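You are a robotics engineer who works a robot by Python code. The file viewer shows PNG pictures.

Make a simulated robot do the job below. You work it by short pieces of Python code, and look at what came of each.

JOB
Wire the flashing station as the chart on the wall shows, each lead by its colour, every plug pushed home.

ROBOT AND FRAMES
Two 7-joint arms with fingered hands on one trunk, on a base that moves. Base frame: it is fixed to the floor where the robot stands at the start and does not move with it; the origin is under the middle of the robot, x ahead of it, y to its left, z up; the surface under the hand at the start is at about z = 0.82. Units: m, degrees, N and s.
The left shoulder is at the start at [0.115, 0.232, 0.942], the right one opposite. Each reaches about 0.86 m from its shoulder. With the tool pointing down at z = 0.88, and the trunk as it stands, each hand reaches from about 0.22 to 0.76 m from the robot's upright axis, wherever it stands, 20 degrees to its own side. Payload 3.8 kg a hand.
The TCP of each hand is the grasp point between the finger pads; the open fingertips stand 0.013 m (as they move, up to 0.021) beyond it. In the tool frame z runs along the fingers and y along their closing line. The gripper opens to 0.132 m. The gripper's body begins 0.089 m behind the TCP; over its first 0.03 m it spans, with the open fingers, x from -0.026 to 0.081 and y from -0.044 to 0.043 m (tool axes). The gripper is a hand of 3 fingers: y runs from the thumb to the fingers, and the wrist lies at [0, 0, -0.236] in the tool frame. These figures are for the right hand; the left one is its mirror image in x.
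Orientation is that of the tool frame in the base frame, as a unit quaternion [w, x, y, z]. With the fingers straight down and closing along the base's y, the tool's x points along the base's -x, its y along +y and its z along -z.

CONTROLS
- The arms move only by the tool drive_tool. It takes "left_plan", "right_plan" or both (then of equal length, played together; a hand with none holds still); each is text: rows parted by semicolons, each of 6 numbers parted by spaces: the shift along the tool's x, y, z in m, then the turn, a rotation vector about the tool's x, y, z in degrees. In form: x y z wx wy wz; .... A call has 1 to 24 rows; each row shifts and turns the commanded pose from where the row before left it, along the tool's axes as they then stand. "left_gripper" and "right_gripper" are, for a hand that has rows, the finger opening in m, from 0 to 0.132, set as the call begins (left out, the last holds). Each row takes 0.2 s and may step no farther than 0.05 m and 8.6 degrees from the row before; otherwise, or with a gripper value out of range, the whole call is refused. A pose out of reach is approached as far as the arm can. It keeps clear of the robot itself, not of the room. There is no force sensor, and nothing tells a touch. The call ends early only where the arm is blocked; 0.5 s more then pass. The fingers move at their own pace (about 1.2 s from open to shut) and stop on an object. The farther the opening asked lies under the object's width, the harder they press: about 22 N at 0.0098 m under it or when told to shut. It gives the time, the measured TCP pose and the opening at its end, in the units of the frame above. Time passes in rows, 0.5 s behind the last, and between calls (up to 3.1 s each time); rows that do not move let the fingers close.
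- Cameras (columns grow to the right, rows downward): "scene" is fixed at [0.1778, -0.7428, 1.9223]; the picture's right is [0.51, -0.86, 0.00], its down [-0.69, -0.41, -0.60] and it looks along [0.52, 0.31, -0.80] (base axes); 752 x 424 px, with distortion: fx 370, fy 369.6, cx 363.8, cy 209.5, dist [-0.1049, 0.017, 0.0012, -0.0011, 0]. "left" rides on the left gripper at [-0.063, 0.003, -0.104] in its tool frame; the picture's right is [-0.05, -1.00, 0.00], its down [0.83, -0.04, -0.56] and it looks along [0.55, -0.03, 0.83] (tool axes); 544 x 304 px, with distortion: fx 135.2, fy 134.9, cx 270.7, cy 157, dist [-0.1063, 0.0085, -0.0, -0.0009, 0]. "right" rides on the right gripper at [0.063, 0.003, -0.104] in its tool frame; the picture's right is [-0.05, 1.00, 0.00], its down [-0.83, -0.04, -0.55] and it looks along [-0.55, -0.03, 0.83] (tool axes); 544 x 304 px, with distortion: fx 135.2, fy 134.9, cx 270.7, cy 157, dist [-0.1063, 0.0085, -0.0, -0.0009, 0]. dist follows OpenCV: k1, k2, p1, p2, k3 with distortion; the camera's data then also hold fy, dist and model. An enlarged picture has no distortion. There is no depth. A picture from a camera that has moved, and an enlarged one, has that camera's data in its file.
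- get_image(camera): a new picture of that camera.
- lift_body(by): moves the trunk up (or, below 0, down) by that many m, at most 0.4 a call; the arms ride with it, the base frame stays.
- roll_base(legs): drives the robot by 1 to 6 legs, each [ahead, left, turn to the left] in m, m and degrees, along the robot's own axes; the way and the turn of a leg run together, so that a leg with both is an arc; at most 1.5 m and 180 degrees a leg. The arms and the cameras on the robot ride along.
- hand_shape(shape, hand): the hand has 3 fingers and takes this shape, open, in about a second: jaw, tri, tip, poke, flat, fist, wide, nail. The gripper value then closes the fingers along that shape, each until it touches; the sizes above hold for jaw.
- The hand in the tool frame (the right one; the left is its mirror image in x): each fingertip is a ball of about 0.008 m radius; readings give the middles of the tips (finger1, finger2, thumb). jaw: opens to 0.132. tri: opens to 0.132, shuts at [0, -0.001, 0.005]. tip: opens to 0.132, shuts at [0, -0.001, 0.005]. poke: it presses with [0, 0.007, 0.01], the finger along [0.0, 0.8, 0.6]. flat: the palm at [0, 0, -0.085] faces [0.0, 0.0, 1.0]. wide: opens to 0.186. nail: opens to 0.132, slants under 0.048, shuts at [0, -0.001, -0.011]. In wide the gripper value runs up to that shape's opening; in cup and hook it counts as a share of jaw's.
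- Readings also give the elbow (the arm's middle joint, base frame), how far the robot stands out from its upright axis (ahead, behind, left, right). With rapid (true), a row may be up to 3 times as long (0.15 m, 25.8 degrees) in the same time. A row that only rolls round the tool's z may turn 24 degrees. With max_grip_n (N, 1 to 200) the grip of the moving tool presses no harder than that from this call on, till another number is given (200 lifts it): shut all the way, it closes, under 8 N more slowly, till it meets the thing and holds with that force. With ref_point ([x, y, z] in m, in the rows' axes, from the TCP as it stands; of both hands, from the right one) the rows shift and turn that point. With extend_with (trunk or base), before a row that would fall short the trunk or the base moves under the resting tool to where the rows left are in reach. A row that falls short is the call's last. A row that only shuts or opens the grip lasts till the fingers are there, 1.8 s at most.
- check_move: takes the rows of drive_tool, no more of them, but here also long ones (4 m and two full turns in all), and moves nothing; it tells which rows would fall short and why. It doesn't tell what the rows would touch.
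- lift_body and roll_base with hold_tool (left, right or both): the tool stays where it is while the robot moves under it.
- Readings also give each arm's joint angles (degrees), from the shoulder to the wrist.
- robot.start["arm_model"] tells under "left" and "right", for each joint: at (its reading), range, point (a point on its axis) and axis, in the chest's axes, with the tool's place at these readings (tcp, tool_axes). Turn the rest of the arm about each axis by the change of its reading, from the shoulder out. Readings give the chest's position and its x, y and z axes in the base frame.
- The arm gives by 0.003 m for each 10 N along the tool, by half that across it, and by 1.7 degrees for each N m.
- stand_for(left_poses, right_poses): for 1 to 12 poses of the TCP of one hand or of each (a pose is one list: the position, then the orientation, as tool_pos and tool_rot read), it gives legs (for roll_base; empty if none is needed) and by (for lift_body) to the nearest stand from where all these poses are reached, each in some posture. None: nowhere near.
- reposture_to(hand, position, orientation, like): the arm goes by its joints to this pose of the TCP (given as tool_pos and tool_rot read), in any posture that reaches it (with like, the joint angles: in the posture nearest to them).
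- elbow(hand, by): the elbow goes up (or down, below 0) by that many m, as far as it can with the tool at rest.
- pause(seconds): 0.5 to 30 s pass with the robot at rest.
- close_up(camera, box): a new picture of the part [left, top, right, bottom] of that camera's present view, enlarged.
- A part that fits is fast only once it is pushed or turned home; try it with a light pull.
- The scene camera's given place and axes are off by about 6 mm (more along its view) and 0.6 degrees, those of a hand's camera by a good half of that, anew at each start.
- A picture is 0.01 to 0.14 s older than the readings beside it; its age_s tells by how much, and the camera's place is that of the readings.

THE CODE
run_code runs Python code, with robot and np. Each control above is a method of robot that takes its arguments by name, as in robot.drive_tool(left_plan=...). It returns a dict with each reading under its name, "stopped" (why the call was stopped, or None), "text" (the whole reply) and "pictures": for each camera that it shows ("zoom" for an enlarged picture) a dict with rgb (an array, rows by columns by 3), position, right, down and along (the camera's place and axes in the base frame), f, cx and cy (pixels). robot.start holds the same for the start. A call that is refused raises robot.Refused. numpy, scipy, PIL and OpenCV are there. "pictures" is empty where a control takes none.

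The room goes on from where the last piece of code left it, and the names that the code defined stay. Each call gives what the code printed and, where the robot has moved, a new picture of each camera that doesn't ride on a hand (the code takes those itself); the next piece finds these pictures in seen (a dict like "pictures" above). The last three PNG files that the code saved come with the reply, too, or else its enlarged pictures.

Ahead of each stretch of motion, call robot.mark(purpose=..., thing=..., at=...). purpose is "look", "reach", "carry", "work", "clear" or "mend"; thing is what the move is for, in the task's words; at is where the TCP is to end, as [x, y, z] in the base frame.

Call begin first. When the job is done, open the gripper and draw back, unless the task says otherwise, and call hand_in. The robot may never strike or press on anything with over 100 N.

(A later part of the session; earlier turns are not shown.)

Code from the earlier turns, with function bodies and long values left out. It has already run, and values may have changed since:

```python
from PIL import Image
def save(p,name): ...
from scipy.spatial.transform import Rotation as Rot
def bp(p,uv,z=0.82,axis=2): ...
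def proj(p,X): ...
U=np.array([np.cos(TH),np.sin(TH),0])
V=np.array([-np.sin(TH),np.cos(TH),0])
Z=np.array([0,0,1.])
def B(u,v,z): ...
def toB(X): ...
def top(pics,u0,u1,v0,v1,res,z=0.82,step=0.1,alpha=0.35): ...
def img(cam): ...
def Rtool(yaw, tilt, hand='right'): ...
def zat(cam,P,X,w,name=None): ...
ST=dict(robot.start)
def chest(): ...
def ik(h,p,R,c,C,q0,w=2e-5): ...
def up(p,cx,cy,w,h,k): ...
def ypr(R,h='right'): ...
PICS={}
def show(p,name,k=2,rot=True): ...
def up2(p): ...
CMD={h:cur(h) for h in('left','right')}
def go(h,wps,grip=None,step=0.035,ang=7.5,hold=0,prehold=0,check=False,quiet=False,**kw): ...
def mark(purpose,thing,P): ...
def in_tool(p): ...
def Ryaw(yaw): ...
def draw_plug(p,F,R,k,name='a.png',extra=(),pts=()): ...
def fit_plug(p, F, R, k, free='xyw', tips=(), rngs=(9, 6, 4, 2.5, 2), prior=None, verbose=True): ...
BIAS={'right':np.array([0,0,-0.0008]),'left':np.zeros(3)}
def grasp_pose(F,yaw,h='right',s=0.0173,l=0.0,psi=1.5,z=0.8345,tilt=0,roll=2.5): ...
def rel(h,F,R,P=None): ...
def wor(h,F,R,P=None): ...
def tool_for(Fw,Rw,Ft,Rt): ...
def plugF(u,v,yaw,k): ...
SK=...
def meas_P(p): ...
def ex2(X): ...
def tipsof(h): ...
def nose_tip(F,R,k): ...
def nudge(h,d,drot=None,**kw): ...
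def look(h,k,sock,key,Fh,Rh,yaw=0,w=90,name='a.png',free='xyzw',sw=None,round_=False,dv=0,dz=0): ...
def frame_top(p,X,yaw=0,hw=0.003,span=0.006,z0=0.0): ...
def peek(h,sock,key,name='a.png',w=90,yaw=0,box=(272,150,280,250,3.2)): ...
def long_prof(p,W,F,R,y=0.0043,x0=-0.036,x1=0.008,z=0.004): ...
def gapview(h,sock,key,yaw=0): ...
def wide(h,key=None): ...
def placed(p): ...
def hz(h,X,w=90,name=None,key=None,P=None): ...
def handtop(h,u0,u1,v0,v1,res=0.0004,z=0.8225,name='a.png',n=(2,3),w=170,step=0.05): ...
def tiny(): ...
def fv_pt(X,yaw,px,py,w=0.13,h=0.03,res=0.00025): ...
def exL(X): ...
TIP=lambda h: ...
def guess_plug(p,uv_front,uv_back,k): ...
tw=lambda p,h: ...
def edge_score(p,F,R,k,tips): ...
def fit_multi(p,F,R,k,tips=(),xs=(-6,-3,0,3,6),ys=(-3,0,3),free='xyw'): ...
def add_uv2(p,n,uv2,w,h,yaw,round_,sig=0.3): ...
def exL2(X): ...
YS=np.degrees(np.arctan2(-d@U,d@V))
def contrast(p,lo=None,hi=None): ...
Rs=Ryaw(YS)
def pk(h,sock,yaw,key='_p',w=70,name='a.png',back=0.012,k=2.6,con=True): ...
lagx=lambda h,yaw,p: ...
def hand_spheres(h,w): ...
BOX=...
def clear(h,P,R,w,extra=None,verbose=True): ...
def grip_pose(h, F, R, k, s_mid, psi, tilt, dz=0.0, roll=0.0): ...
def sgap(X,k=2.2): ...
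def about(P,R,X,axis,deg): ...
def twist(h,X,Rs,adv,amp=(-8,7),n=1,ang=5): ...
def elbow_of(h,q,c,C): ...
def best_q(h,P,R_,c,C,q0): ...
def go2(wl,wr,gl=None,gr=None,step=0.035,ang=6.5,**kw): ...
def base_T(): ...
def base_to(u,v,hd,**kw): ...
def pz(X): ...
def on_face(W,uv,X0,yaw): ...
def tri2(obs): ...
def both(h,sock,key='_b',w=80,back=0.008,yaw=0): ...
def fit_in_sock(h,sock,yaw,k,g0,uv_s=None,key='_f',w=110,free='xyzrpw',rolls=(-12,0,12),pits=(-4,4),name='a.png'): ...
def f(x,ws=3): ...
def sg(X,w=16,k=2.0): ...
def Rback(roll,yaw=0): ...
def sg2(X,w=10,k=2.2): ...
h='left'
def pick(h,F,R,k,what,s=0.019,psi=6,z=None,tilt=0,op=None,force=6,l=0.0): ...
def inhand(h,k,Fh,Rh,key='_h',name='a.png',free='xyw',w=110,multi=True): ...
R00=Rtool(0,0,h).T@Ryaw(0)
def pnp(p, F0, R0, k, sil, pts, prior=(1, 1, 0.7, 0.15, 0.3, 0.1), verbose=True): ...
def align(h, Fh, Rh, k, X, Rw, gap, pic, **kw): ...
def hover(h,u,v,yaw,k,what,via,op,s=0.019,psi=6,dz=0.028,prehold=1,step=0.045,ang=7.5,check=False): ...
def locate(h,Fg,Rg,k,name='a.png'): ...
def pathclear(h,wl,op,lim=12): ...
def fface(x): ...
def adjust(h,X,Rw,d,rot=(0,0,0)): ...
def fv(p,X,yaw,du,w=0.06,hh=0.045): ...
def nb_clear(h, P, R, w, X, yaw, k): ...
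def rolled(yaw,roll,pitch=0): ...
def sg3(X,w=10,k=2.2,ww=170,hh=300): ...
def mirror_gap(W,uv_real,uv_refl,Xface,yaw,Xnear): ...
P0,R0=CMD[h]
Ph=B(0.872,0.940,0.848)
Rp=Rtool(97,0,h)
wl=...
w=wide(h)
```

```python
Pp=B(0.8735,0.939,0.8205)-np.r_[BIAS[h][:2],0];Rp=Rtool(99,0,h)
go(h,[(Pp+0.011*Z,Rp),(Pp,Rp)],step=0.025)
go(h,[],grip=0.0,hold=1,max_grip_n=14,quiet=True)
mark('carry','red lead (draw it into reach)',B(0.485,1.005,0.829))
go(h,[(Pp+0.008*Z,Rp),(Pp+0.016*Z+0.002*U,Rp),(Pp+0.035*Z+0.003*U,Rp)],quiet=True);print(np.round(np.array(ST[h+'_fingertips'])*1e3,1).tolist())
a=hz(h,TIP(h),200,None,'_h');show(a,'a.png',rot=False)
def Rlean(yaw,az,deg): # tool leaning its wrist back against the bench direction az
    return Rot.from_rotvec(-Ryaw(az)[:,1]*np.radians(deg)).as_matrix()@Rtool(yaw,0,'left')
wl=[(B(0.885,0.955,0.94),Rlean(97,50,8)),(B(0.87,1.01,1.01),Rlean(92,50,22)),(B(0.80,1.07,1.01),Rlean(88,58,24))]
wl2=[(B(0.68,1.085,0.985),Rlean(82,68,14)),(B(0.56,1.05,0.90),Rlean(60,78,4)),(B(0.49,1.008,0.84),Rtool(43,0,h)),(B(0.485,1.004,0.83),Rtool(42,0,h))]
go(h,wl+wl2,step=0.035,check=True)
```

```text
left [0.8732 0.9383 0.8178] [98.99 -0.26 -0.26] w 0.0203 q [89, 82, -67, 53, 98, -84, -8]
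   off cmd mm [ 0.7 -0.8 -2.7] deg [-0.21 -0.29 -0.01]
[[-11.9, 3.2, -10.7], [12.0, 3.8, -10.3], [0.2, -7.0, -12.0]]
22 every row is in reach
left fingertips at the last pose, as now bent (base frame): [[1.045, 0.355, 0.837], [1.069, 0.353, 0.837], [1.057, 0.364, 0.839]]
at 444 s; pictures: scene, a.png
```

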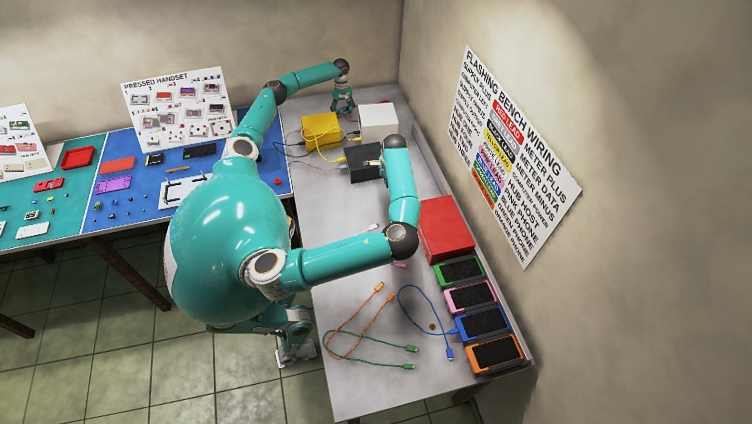

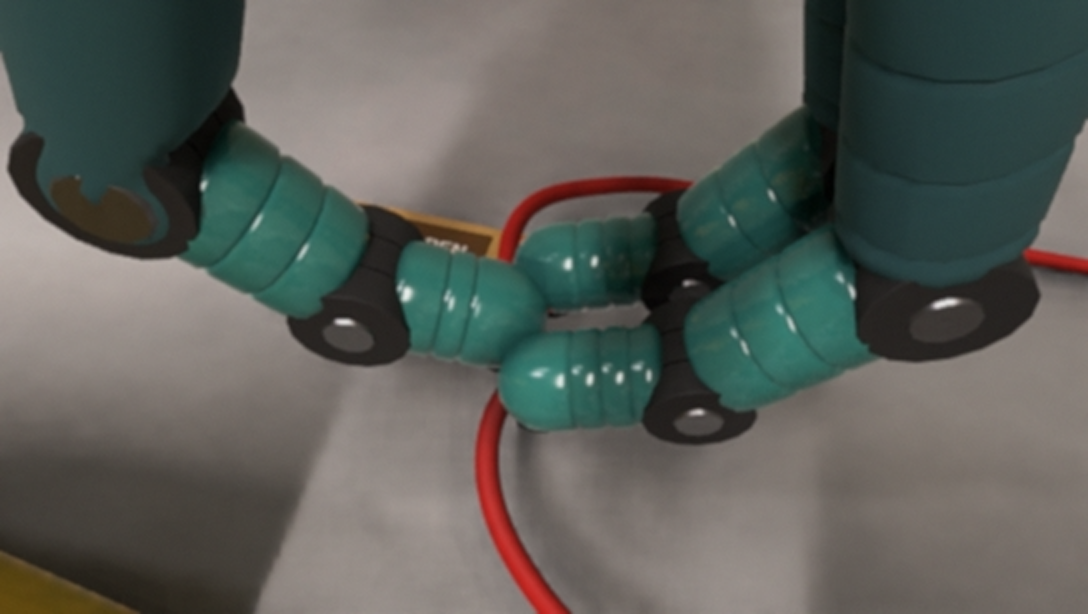

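```python
go(h,wl,step=0.035)
zs=zat('scene',img('scene'),B(0.92,1.02,0.88),110,'a.png')
w=wide(h);show(w,'b.png',rot=False)
```

```text
left [0.8007 1.0706 1.0082] [ 85.82  21.6  -12.06] w 0.0 q [95, 104, -60, 63, 86, -82, -26]
   off cmd mm [ 0.7  0.6 -1.8] deg [ 0.05 -0.33  0.03]
at 450 s; pictures: scene, a.png, b.png
```

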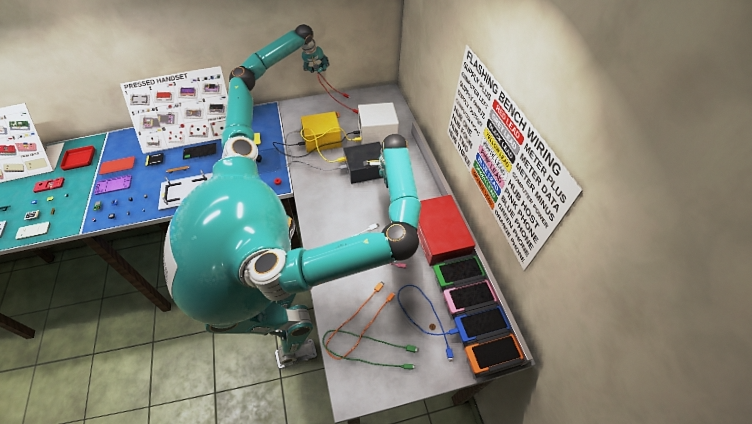

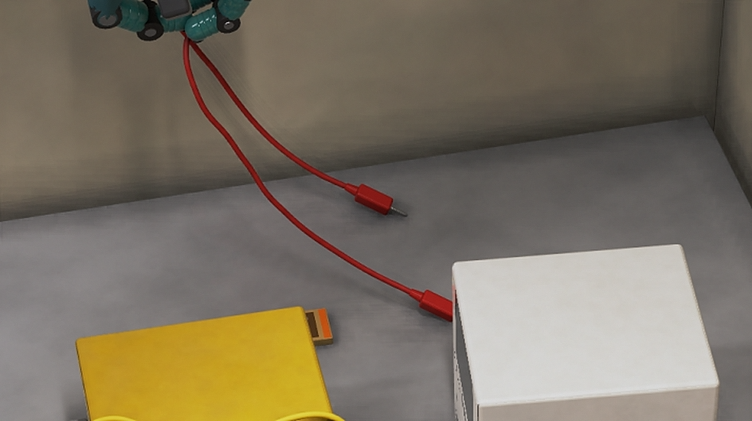

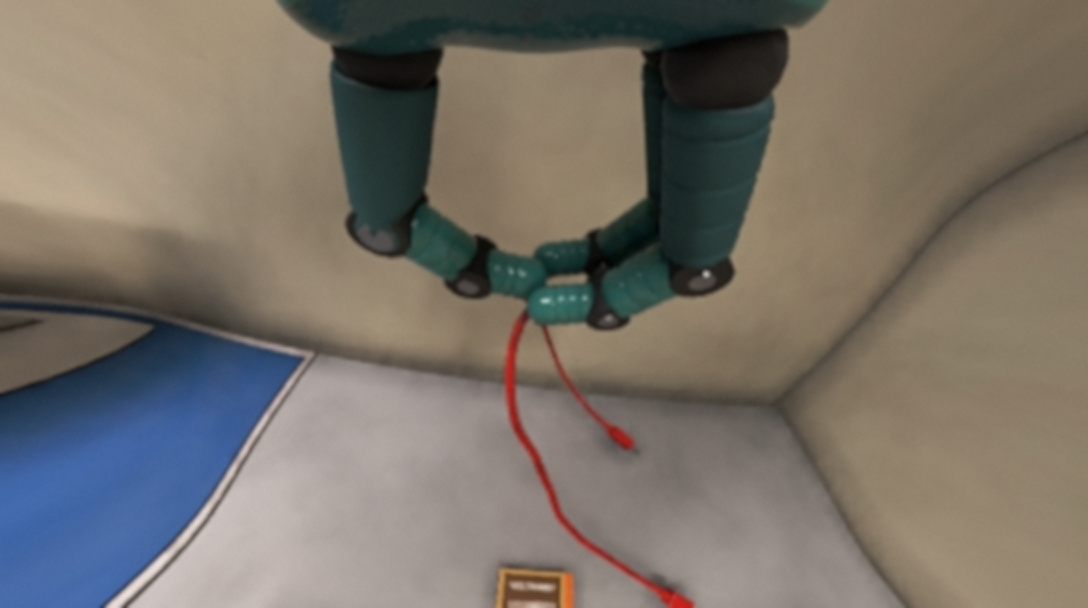

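```python
for n,px in(('right plug',(438,305)),('its relief',(412,293)),('left plug',(374,199)),('box corner',(325,310))):print(n,(toB(bp(zs,px,0.827))-[0.012,0.005,0]).round(3))
p=(toB(bp(zs,(438,305),0.827))-[0.012,0.005,0])[:2]
path=[np.array(q) for q in[(0.80,1.07),(0.73,1.10),(0.64,1.10),(0.56,1.05),(0.485,1.004)]];L=np.linalg.norm(p-path[0]+[0,0.02])
for a_,b_ in zip(path[:-1],path[1:]):
    for t in np.linspace(0,1,20)[1:]:
        q=a_+(b_-a_)*t-[0,0.02];d=p-q;n=np.linalg.norm(d)
        if n>L:p=q+d/n*L
    print(b_,p.round(3))
wl2=[(B(0.73,1.10,1.005),Rlean(88,64,22)),(B(0.64,1.10,0.98),Rlean(82,72,14))]
pathclear(h,wl2,0.0,30);go(h,wl2,check=True)
```

```text
right plug [0.942 0.973 0.827]
its relief [0.926 0.99  0.827]
left plug [0.923 1.105 0.827]
box corner [0.862 0.987 0.827]
[0.73 1.1 ] [0.874 1.008]
[0.64 1.1 ] [0.795 1.037]
[0.56 1.05] [0.721 1.042]
[0.485 1.004] [0.64  1.027]
6 every row is in reach
left fingertips at the last pose, as now bent (base frame): [[1.224, 0.304, 0.984], [1.243, 0.318, 0.99], [1.227, 0.318, 0.989]]
at 453 s; pictures: scene
```

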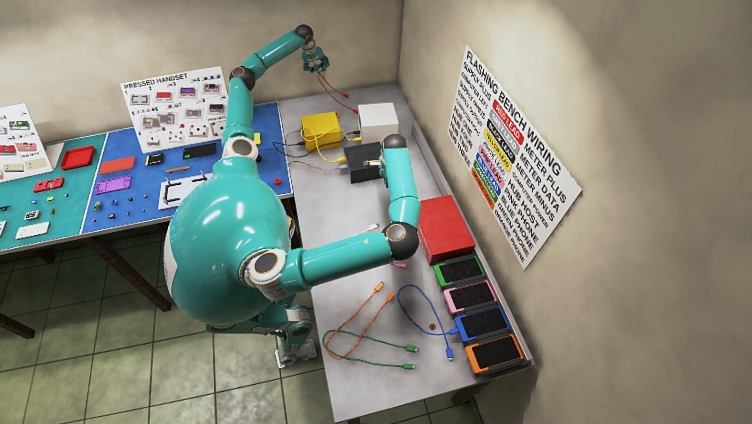

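```python
wl2=[(B(0.785,1.112,1.015),Rlean(88,60,28)),(B(0.735,1.112,1.01),Rlean(88,64,24))]
pathclear(h,wl2,0.0,30);go(h,wl2,step=0.03)
zs=zat('scene',img('scene'),B(0.85,1.02,0.88),110,'a.png')
w=wide(h);show(w,'b.png',rot=False)
```

```text
left [0.7343 1.1115 1.006 ] [86.04 22.42 -9.63] w 0.0 q [89, 111, -62, 61, 92, -78, -34]
   off cmd mm [-0.7 -0.5 -4. ] deg [-0.01 -0.11 -0.09]
at 458 s; pictures: scene, a.png, b.png
```

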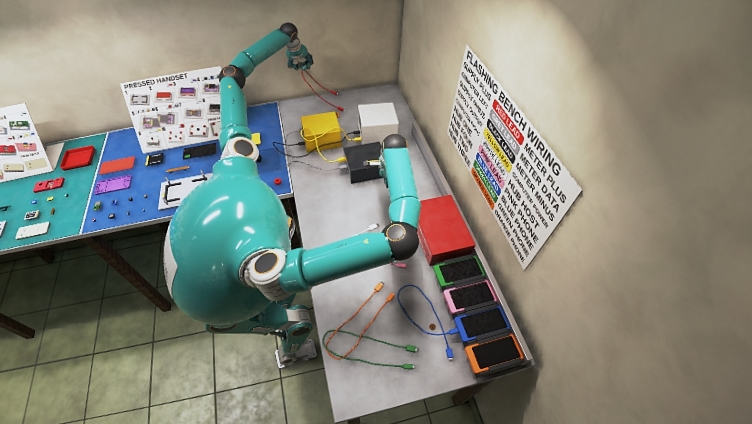

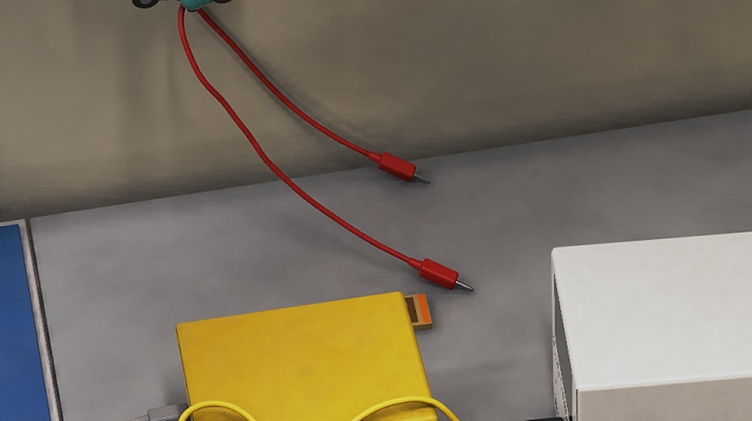

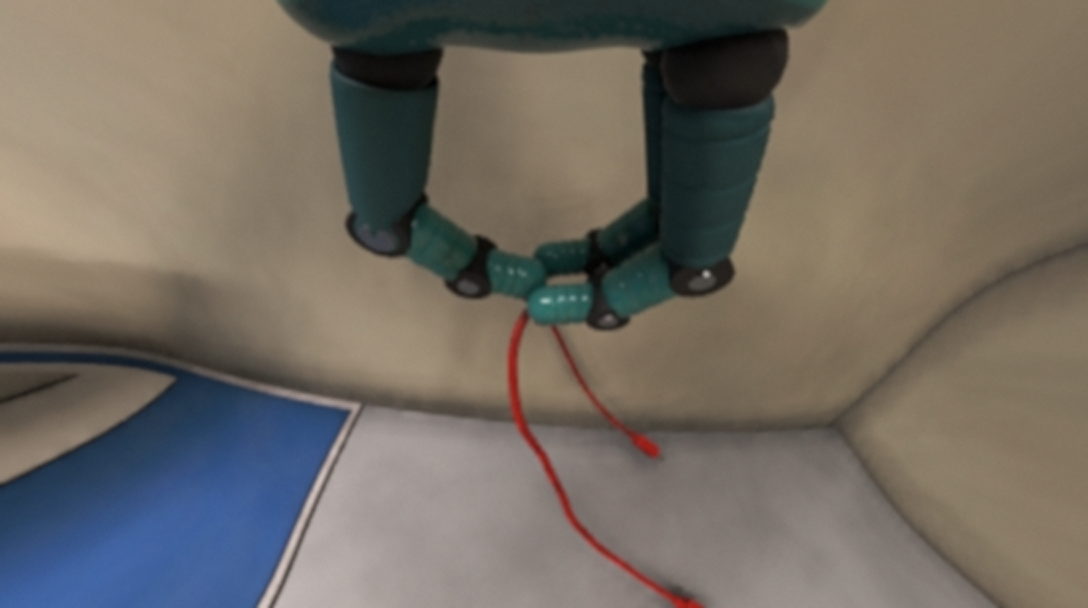

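```python
wl2=[(B(0.66,1.108,1.005),Rlean(84,70,20)),(B(0.615,1.06,1.005),Rlean(72,73,12)),(B(0.595,1.0,1.0),Rlean(60,73,4))]
go(h,wl2,step=0.03)
zs=zat('scene',img('scene'),B(0.72,1.04,0.88),110,'a.png')
w=wide(h);show(w,'b.png',rot=False)
```

```text
left [0.5964 1.0015 0.9983] [60.    3.78  0.67] w 0.0 q [89, 133, -72, 85, 114, -88, -62]
   off cmd mm [ 1.4  1.5 -1.7] deg [-0.21 -0.14 -0.03]
at 465 s; pictures: scene, a.png, b.png
```

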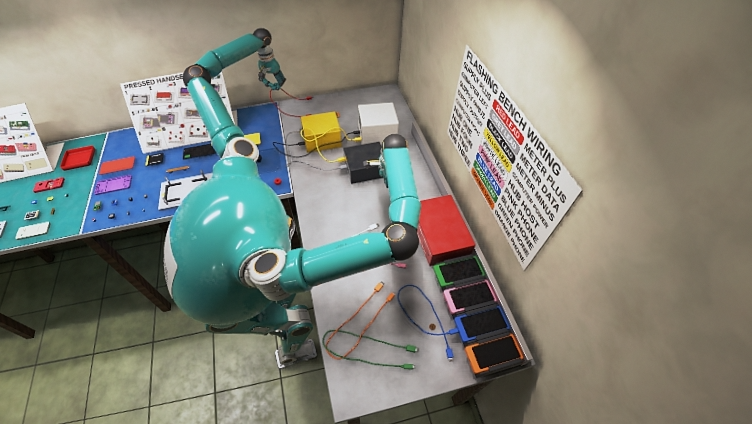

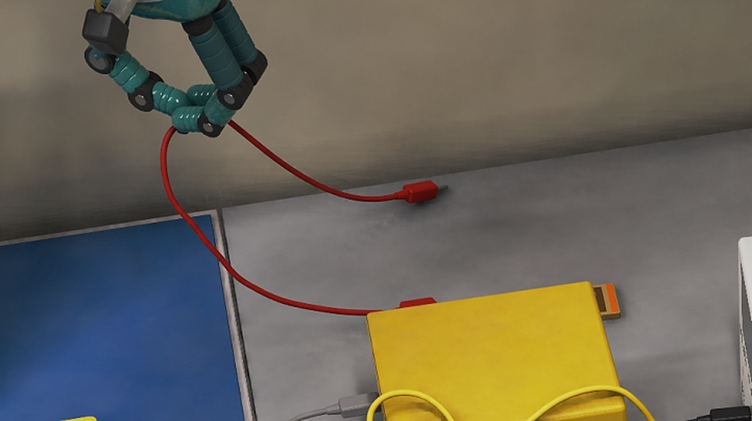

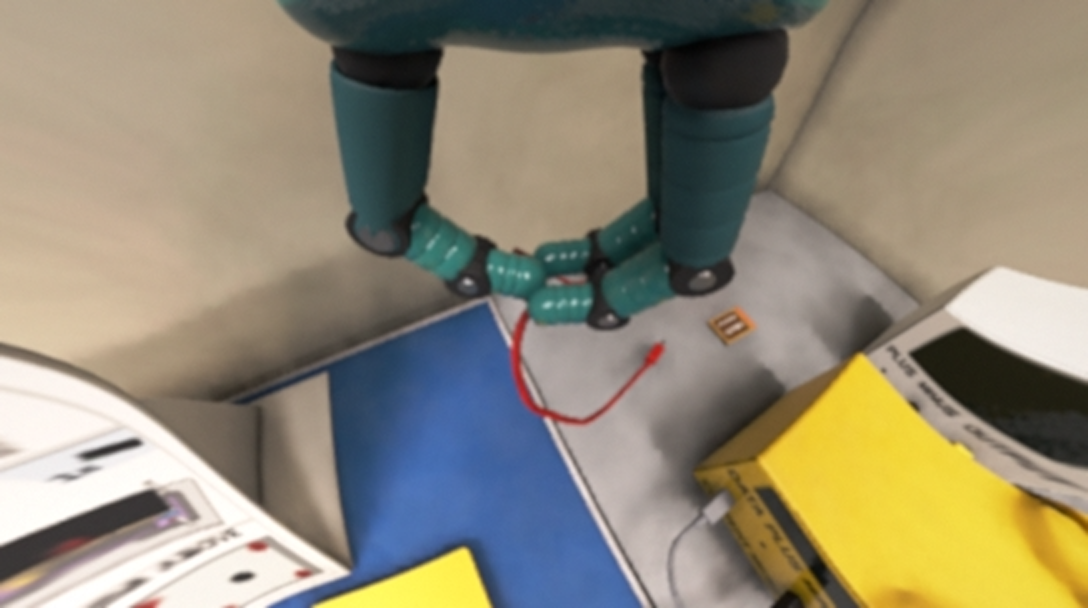

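```python
wl2=[(B(0.562,0.925,1.0),Rtool(52,0,h))]
wl3=[(B(0.53,0.96,0.93),Rtool(46,0,h)),(B(0.495,0.995,0.85),Rtool(42,0,h)),(B(0.49,0.998,0.832),Rtool(42,0,h))]
go(h,wl2+wl3,step=0.03,check=True)
for q in wl2+wl3:print(ik(h,q[0],q[1],*chest(),np.array(ST[h+'_joint angles']))[0].round(0))
```

```text
11 every row is in reach
left fingertips at the last pose, as now bent (base frame): [[1.044, 0.347, 0.839], [1.068, 0.345, 0.839], [1.057, 0.356, 0.841]]
[ 92. 144. -73. 103. 118. -89. -62.]
[ 94. 144. -88. 101. 115. -78. -76.]
[  96.  141. -105.   95.  115.  -65.  -89.]
[  96.  140. -109.   95.  115.  -62.  -90.]
at 468 s; pictures: scene
```

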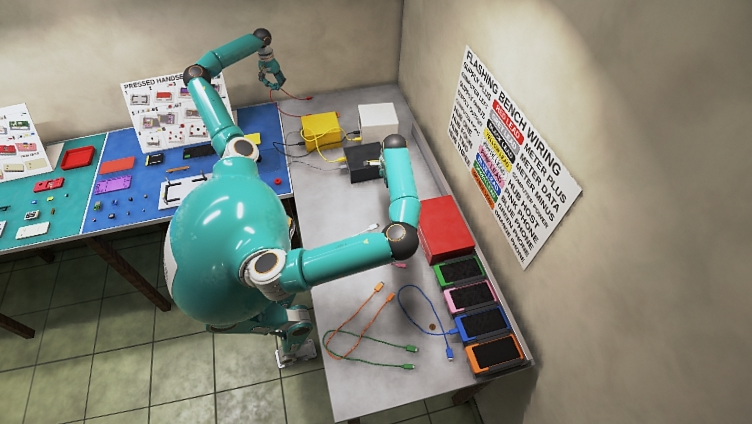

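```python
go(h,wl2,step=0.03)
zs=zat('scene',img('scene'),B(0.66,1.0,0.88),110,'a.png')
w=wide(h);show(w,'b.png',rot=False)
```

```text
left [0.5627 0.927  0.999 ] [52.04  0.22 -0.24] w 0.0 q [91, 144, -73, 102, 118, -89, -63]
   off cmd mm [ 0.7  2.  -1. ] deg [ 0.02 -0.32  0.04]
at 473 s; pictures: scene, a.png, b.png
```

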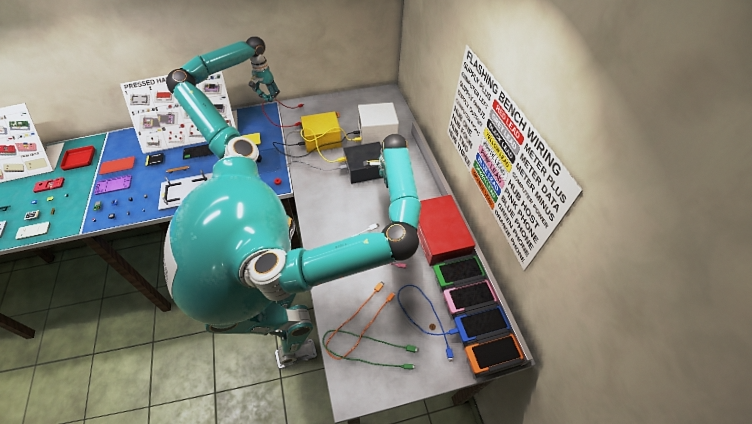

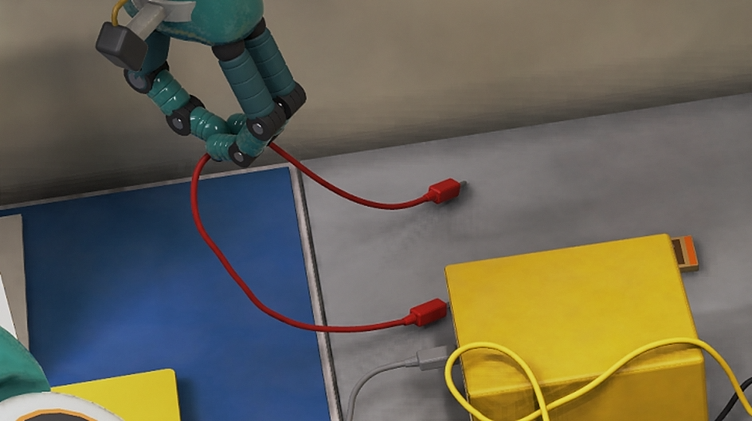

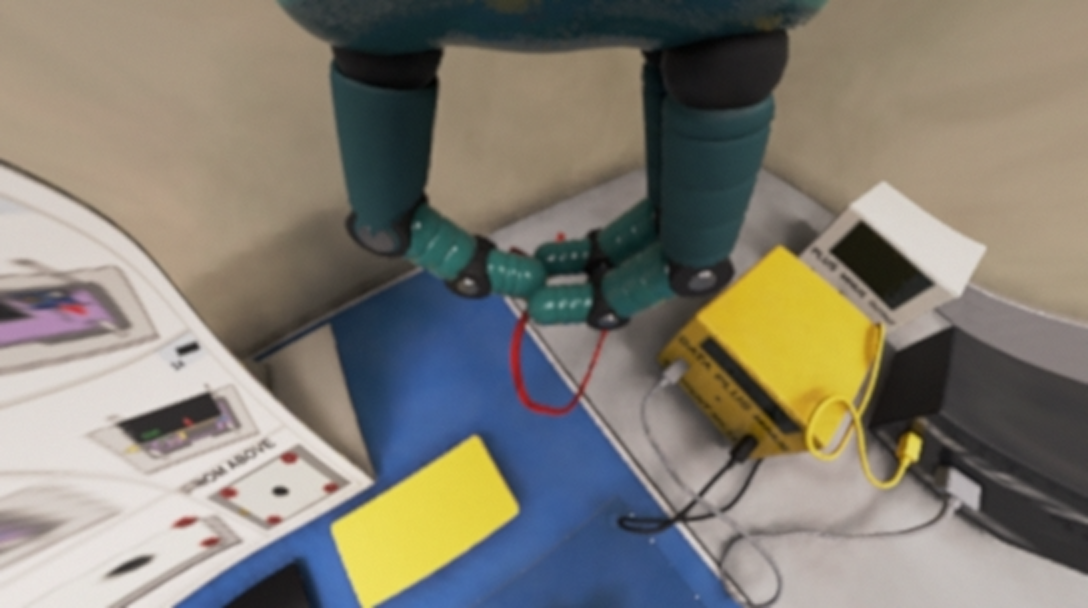

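```python
for n,px in(('right plug',(428,312)),('left plug',(443,190))):print(n,(toB(bp(zs,px,0.827))-[0.012,0.005,0]).round(3))
wl3=[(B(0.53,0.975,0.93),Rtool(50,0,h)),(B(0.497,1.005,0.85),Rtool(48,0,h)),(B(0.492,1.008,0.832),Rtool(48,0,h))]
go(h,wl3,step=0.03)
S=img('scene');t=[S]+[zat('scene',S,B(u,1.02,0.82),75) for u in(0.55,0.72)]
Image.fromarray(top(t,0.42,0.9,0.82,1.2,0.0006,z=0.826,step=0.05,alpha=0.18)).save('a.png')
w=wide(h);show(w,'b.png',rot=False)
```

```text
right plug [0.667 0.95  0.827]
left plug [0.696 1.084 0.827]
left [0.495  1.0068 0.83  ] [47.91 -0.12 -0.46] w 0.0 q [98, 138, -110, 92, 116, -63, -86]
   off cmd mm [ 3.  -1.2 -2. ] deg [-0.4  -0.26 -0.09]
at 480 s; pictures: scene, a.png, b.png
```

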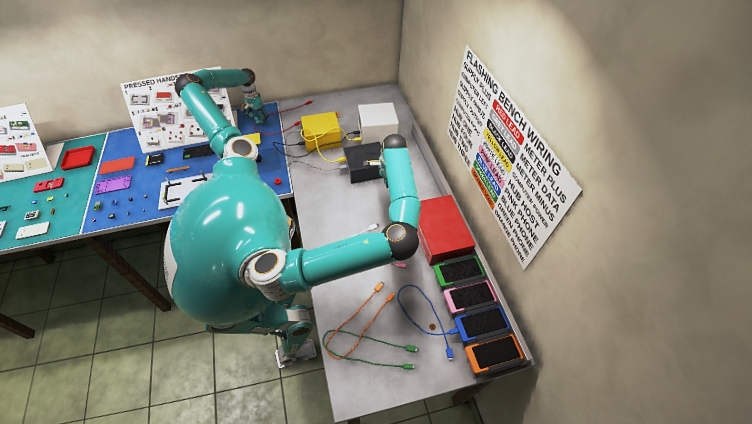

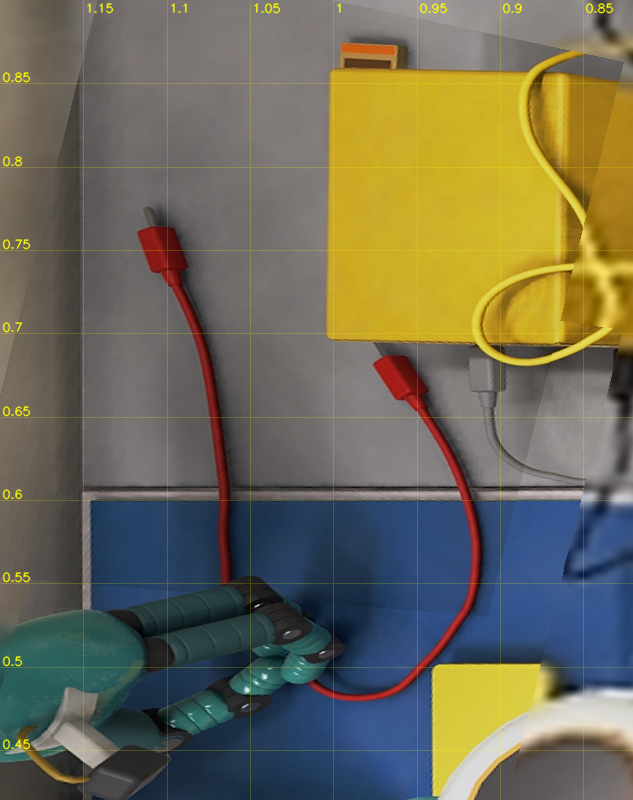

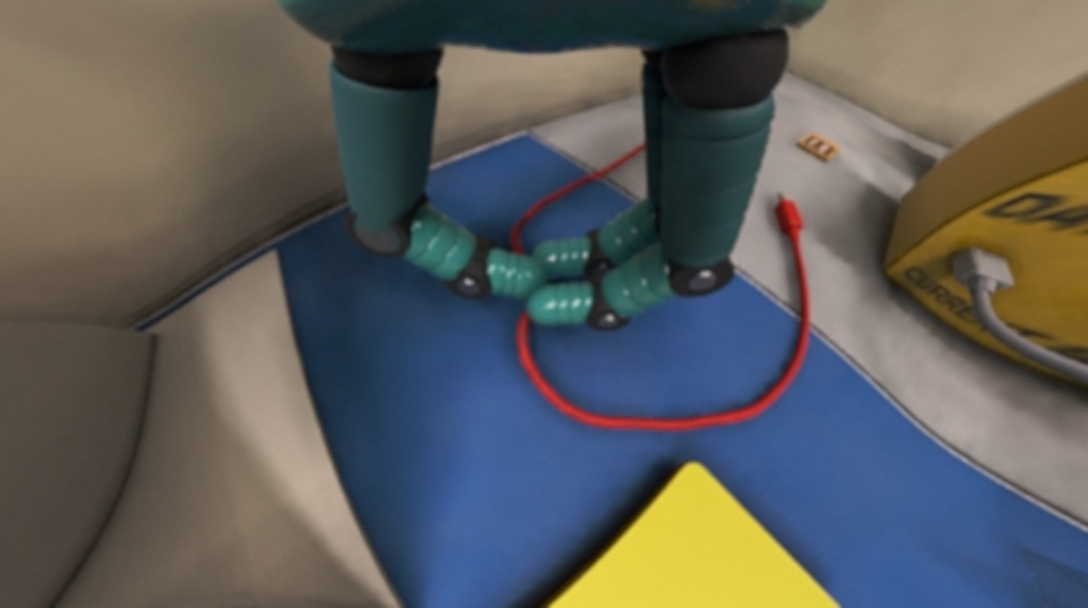

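```python
P0,R0=CMD[h]
mark('reach','red lead, first plug',B(0.656,0.952,0.8185))
go(h,[(P0+0.03*Z+0.005*U,R0),(B(0.60,0.975,0.885),Rtool(34,0,h))],grip=0.020,prehold=2,step=0.04,quiet=True)
ps=handtop(h,0.55,0.85,0.85,1.16,res=0.0004,z=0.8256,name='a.png',n=(2,2))
```

```text
at 488 s; pictures: scene, a.png
```

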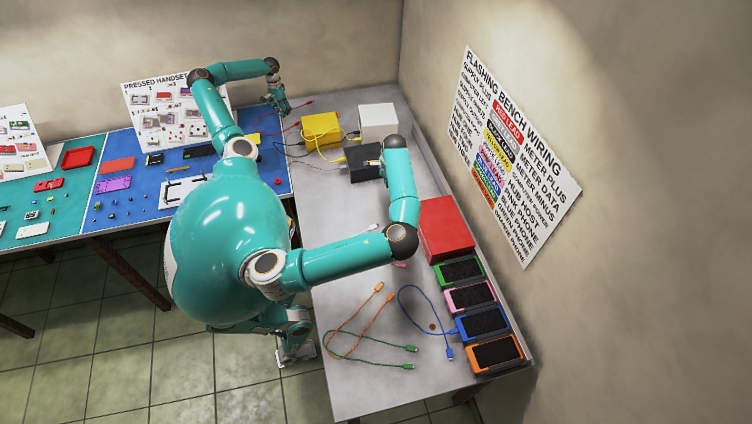

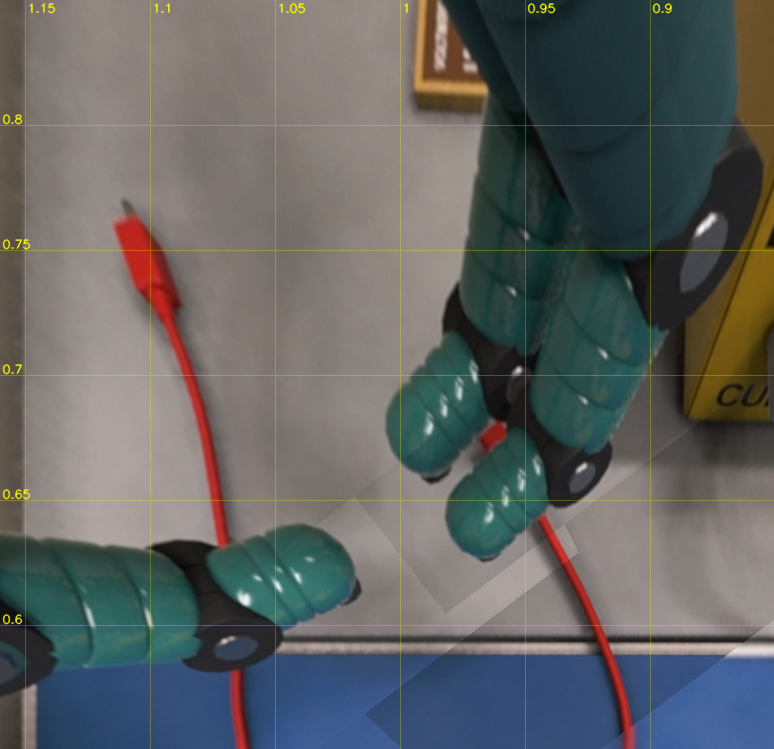

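```python
BOX['meter']=(B(0.6795,0.8235,0),-0.8,0.152,0.131,0.914)
Fg=plugF(0.665,0.956,33,'N');Pg,Rg=grasp_pose(Fg,33,h,s=0.0195,psi=5,z=0.8185,roll=0,tilt=4)
clear(h,Pg,Rg,0.02);print(nb_clear(h,Pg,Rg,0.02,SK['mD']+0.004*U,-0.8,'C'))
go(h,[(Pg+0.045*Z-0.012*U+0.008*V,Rg),(Pg+0.027*Z,Rg)],step=0.04)
F,R=locate(h,Fg,Ryaw(33),'N')
w=wide(h);show(w,'b.png',rot=False)
```

```text
{'meter': (np.float64(1.4), [-12.0, 53.0, -49.0])}
16.8
left [0.6596 0.9531 0.8426] [28.12  3.73 -0.13] w 0.0192 q [94, 124, -93, 98, 109, -64, -80]
   off cmd mm [-0.1  0.6 -2.9] deg [-0.24  0.18  0.12]
score 5.0 fit {'x': np.float64(0.0), 'y': np.float64(0.01), 'w': np.float64(0.02)} n 79 rms 0.34
[0.6739 0.9632 0.8256] 32.8
at 494 s; pictures: scene, a.png, b.png
```

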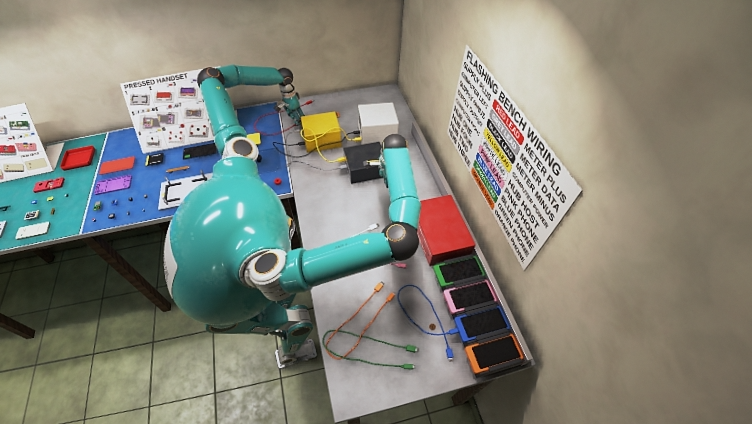

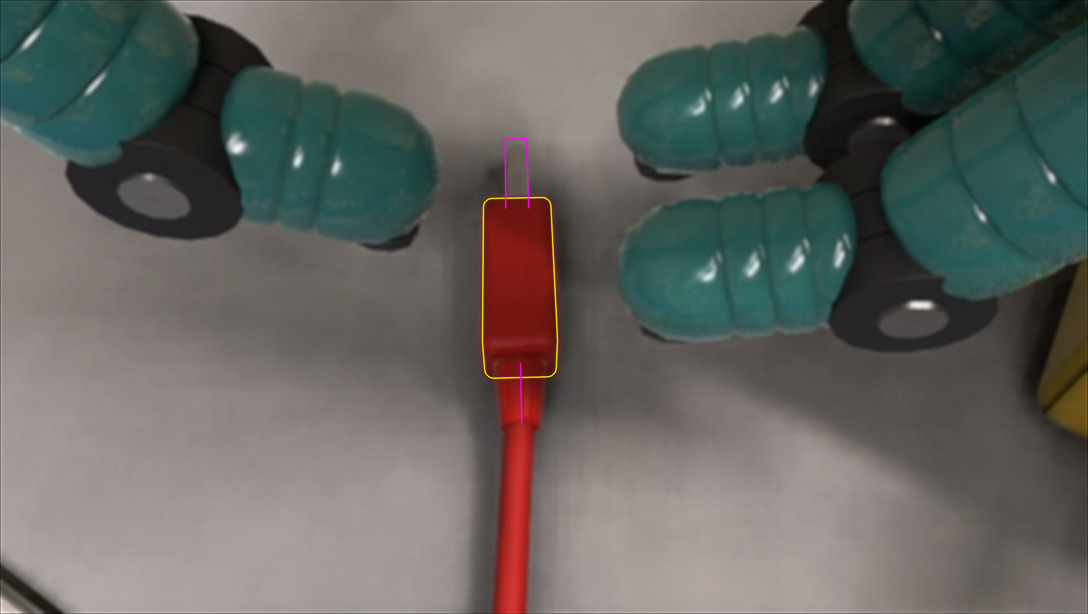

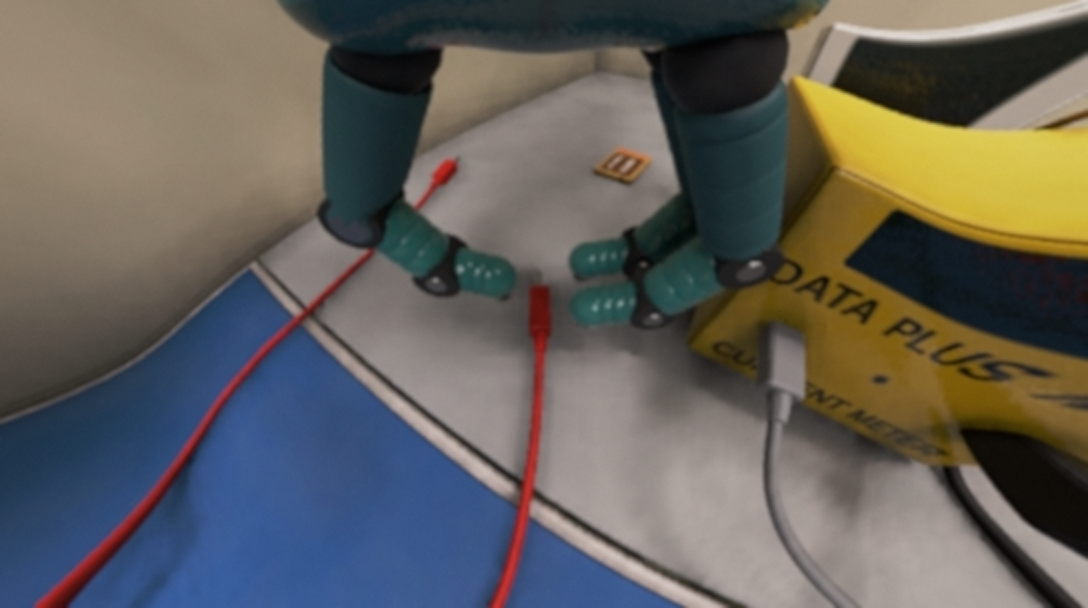

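```python
pick(h,F,R,'N','red lead, first plug',s=0.0203,psi=5,z=0.8202,tilt=4)
Fh,Rh=rel(h,F,R);Fh=Fh+np.array([-0.001,0,-0.002])
P0,R0=CMD[h];mark('carry','red lead, first plug',SK['sP']-0.05*U)
go(h,[(P0+0.008*Z,R0),(P0+0.016*Z,R0),(P0+0.03*Z+0.003*V,R0)],step=0.025,quiet=True)
a=hz(h,TIP(h),110,None,'_h');Fh,Rh=fit_plug(in_tool(a),Fh,Rh,'N','xyw',tips=tipsof(h));print((Fh*1e3).round(1),Rot.from_matrix(R00.T@Rh).as_rotvec(degrees=True).round(1))
A4=up(in_tool(PICS['_h']),260,125,240,260,3.6);draw_plug(contrast(A4),Fh,Rh,'N','a.png')
Pt,Rt=tool_for(SK['sP']-(0.0145+0.010)*Rs[:,0],rolled(YS,-8),Fh,Rh);print(toB(Pt),ypr(Rt,h))
Ph,_=tool_for(SK['sP']-0.0005*Rs[:,0],rolled(YS,-8),Fh,Rh);print(nb_clear(h,Ph,Rt,0.009,SK['sM'],YS,'N'));clear(h,Ph,Rt,0.009)
wl=[(B(0.68,0.972,0.89),Rtool(18,4,h)),(B(0.80,0.968,0.905),Rtool(2,4,h)),(B(0.872,0.955,0.90),Rtool(-7,4,h)),(B(0.878,0.89,0.872),Rt),(Pt-BIAS[h]+0.008*Z+0.012*V,Rt),(Pt-BIAS[h],Rt)]
pathclear(h,wl,0.009);go(h,wl,step=0.04,ang=6.5,check=True)
```

```text
{'meter': (np.float64(2.2), [-12.0, 54.0, -49.0])}
left [0.6572 0.9529 0.8166] [27.53  3.86 -0.2 ] w 0.0192 q [93, 123, -96, 98, 109, -59, -80]
   off cmd mm [ 1.4  0.6 -3.6] deg [-0.24  0.03 -0.24]
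[[-11.4, 9.8, -10.5], [12.4, 10.9, -10.6], [0.2, -12.8, -11.8]]
fit {'x': np.float64(-0.46), 'y': np.float64(0.69), 'w': np.float64(-0.14)} n 43 rms 0.62
[19.1 -2.4 -7.5] [0.2 4.  4.9]
[0.87915293 0.83821924 0.85247462] [-11.78574193   4.72791348  -7.97102797]
4.0
{'supply': (np.float64(1.0), [12.0, 12.0, -11.0]), 'meter': (np.float64(18.6), [-74.0, -12.0, -96.0])}
[0.878 0.89  0.872] 0.67 {'meter': (np.float64(11.9), [-12.0, 39.0, -31.0])}
[0.878 0.85  0.862] 0.33 {'meter': (np.float64(11.7), [-12.0, 46.0, -43.0])}
[0.878 0.85  0.862] 0.67 {'meter': (np.float64(11.0), [-12.0, 49.0, -49.0])}
[0.878 0.85  0.862] 1 {'meter': (np.float64(10.7), [-12.0, 49.0, -49.0])}
[0.878 0.838 0.854] 0.33 {'meter': (np.float64(10.7), [-12.0, 49.0, -49.0])}
[0.878 0.838 0.854] 0.67 {'meter': (np.float64(10.7), [-12.0, 49.0, -49.0])}
[0.878 0.838 0.854] 1 {'meter': (np.float64(10.6), [-12.0, 46.0, -58.0])}
13 every row is in reach
left fingertips at the last pose, as now bent (base frame): [[1.2, -0.034, 0.864], [1.212, -0.055, 0.865], [1.225, -0.032, 0.863]]
at 501 s; pictures: scene, a.png
```

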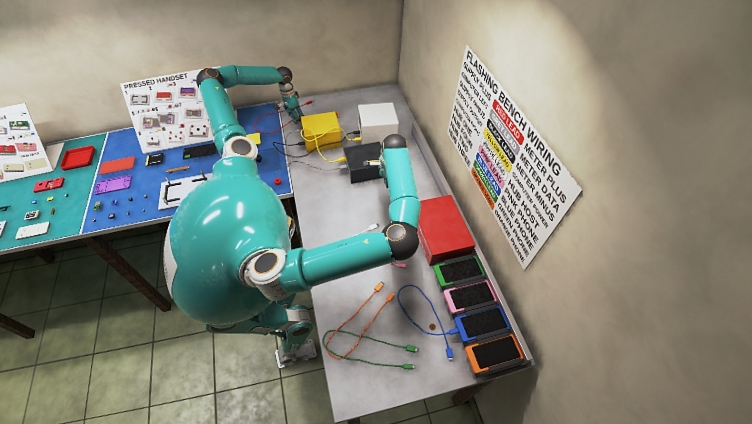

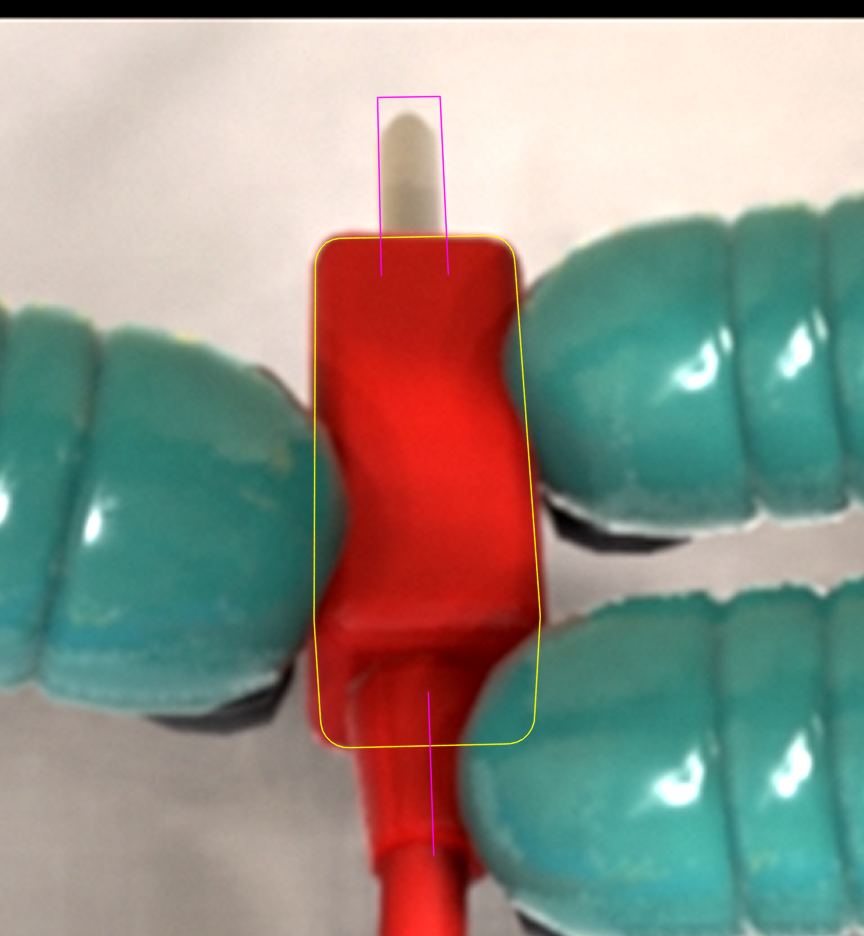

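```python
go(h,wl,step=0.04,ang=6.5)
a=hz(h,SK['sP']-0.012*U+0.006*Z,130,None,'r0');show(contrast(a),'a.png',rot=False)
a=hz(h,TIP(h)+0.004*U,110,None,'_h');A4=up(in_tool(a),260,135,240,260,3.6)
Fh,Rh=fit_plug(in_tool(a),Fh,Rh,'N','xyw',tips=tipsof(h));print((Fh*1e3).round(1),Rot.from_matrix(R00.T@Rh).as_rotvec(degrees=True).round(1))
draw_plug(contrast(A4),Fh,Rh,'N','b.png')
zs=zat('scene',img('scene'),B(0.78,0.93,0.87),130,'c.png')
```

```text
left [0.8796 0.8388 0.8541] [-11.96   5.16  -8.34] w 0.0057 q [102, 89, -84, 73, 113, -78, -106]
   off cmd mm [1.4 0.5 0.1] deg [-0.44 -0.33 -0.12]
fit {'x': np.float64(0.17), 'y': np.float64(-0.46), 'w': np.float64(-1.4)} n 42 rms 0.61
[19.3 -2.  -7.5] [0.1 4.  3.5]
at 511 s; pictures: scene, a.png, b.png, c.png
```

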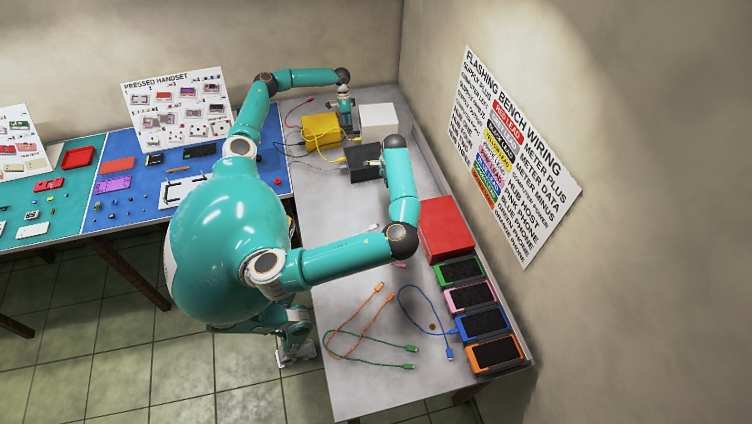

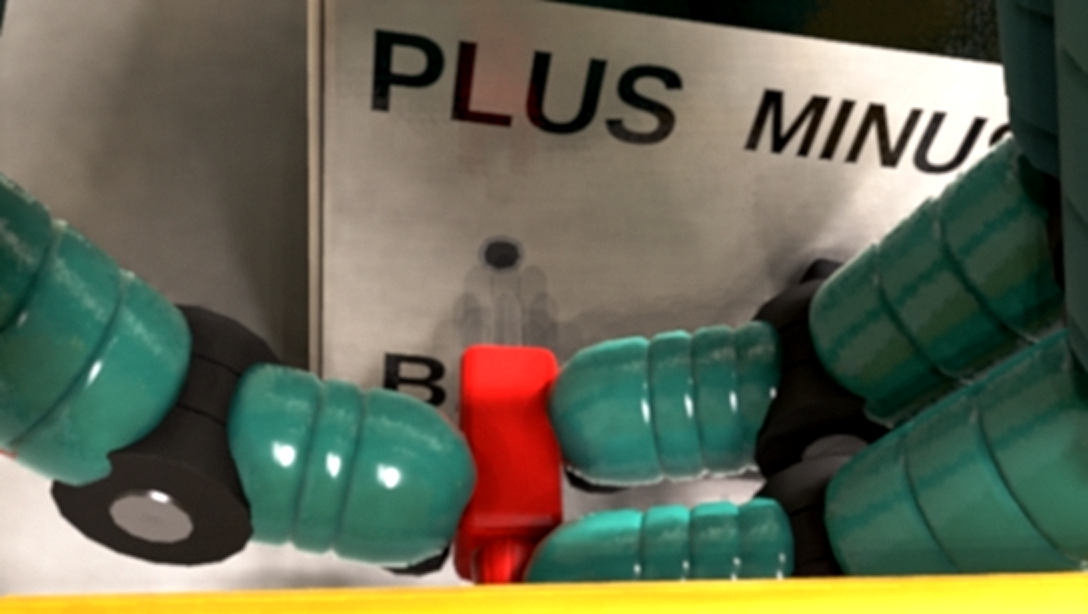

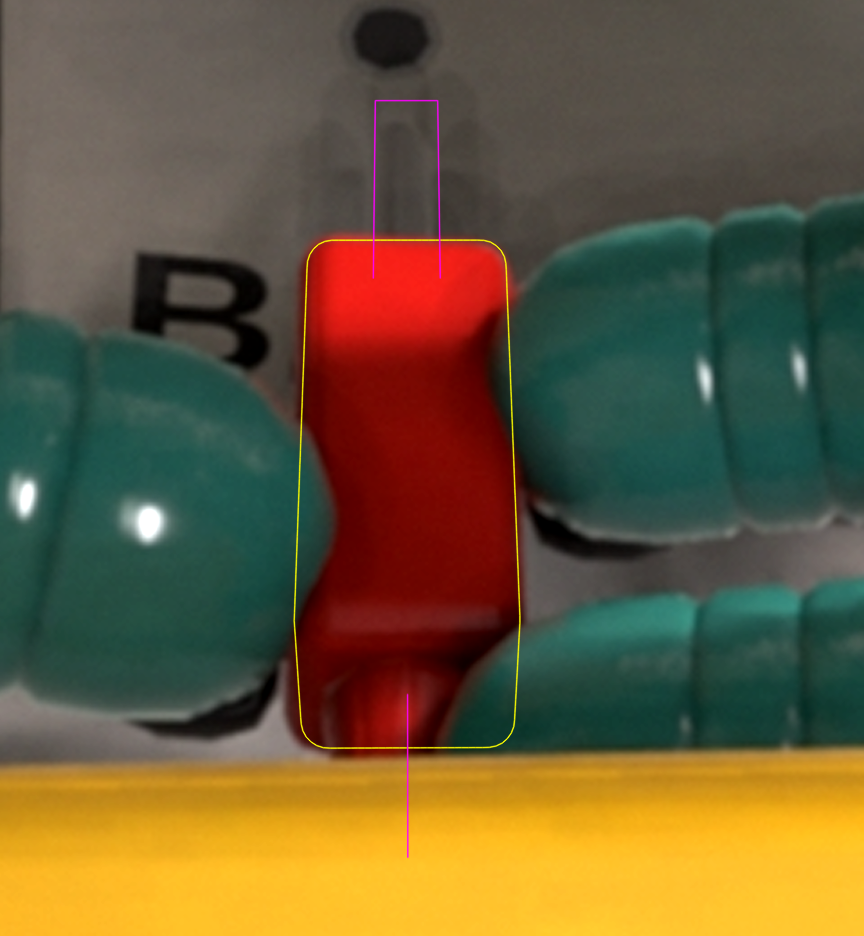

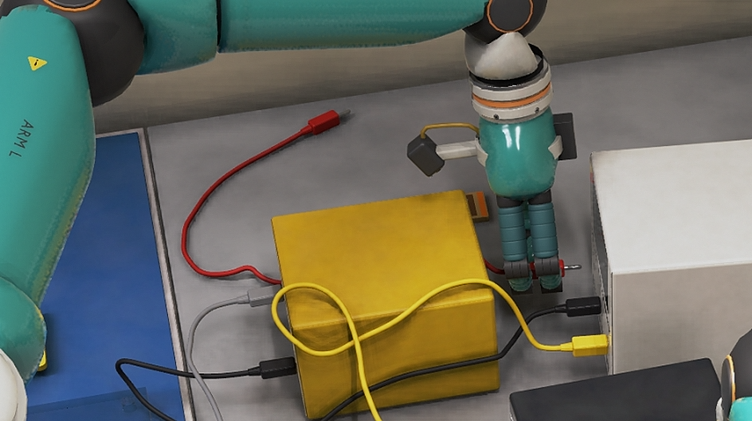

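```python
sil=[(340,236),(480,237),(301,300),(297,380),(285,660),(510,280),(523,520),(524,600),(315,752)]
pts=[((14.3,0,0.7),(401,122))]
Fh,Rh=pnp(A4,Fh+np.array([-0.002,0,-0.002]),Rh,'N',sil,pts,prior=(1,1,1.2,0.1,0.2,0.1));print((Fh*1e3).round(1),Rot.from_matrix(R00.T@Rh).as_rotvec(degrees=True).round(1))
Wo=placed(up2(PICS['r0']));Xs=on_face(Wo,(500,254),SK['sP'],YS);print('sock',(Rs.T@(Xs-SK['sP'])*1e3).round(1))
Fw,Rw=wor(h,Fh,Rh,PICS['r0']['cmd']);print('nose-sock',(Rs.T@(nose_tip(Fw,Rw,'N')-Xs)*1e3).round(1),Rot.from_matrix(Rs.T@Rw).as_rotvec(degrees=True).round(1))
zs=zat('scene',img('scene'),SK['sP']-0.0*U-0.02*V,20);Zs=up(zs,376,210,400,300,2);print(proj(Zs,Xs).round(0),proj(Zs,SK['sM']).round(0),proj(Zs,nose_tip(Fw,Rw,'N')).round(0))
save(contrast(Zs),'a.png')
```

```text
pnp [-0.9  0.1  0.9  2.8  2.6  0.1] rms 0.58
[ 16.5  -2.  -10.5] [2.8 6.7 3.4]
sock [ 0.  -0.1 -1.2]
nose-sock [-13.   -0.1   3.5] [-5.5  2.2 -1.6]
[372. 228.] [402. 404.] [294. 218.]
at 513 s; pictures: a.png
```

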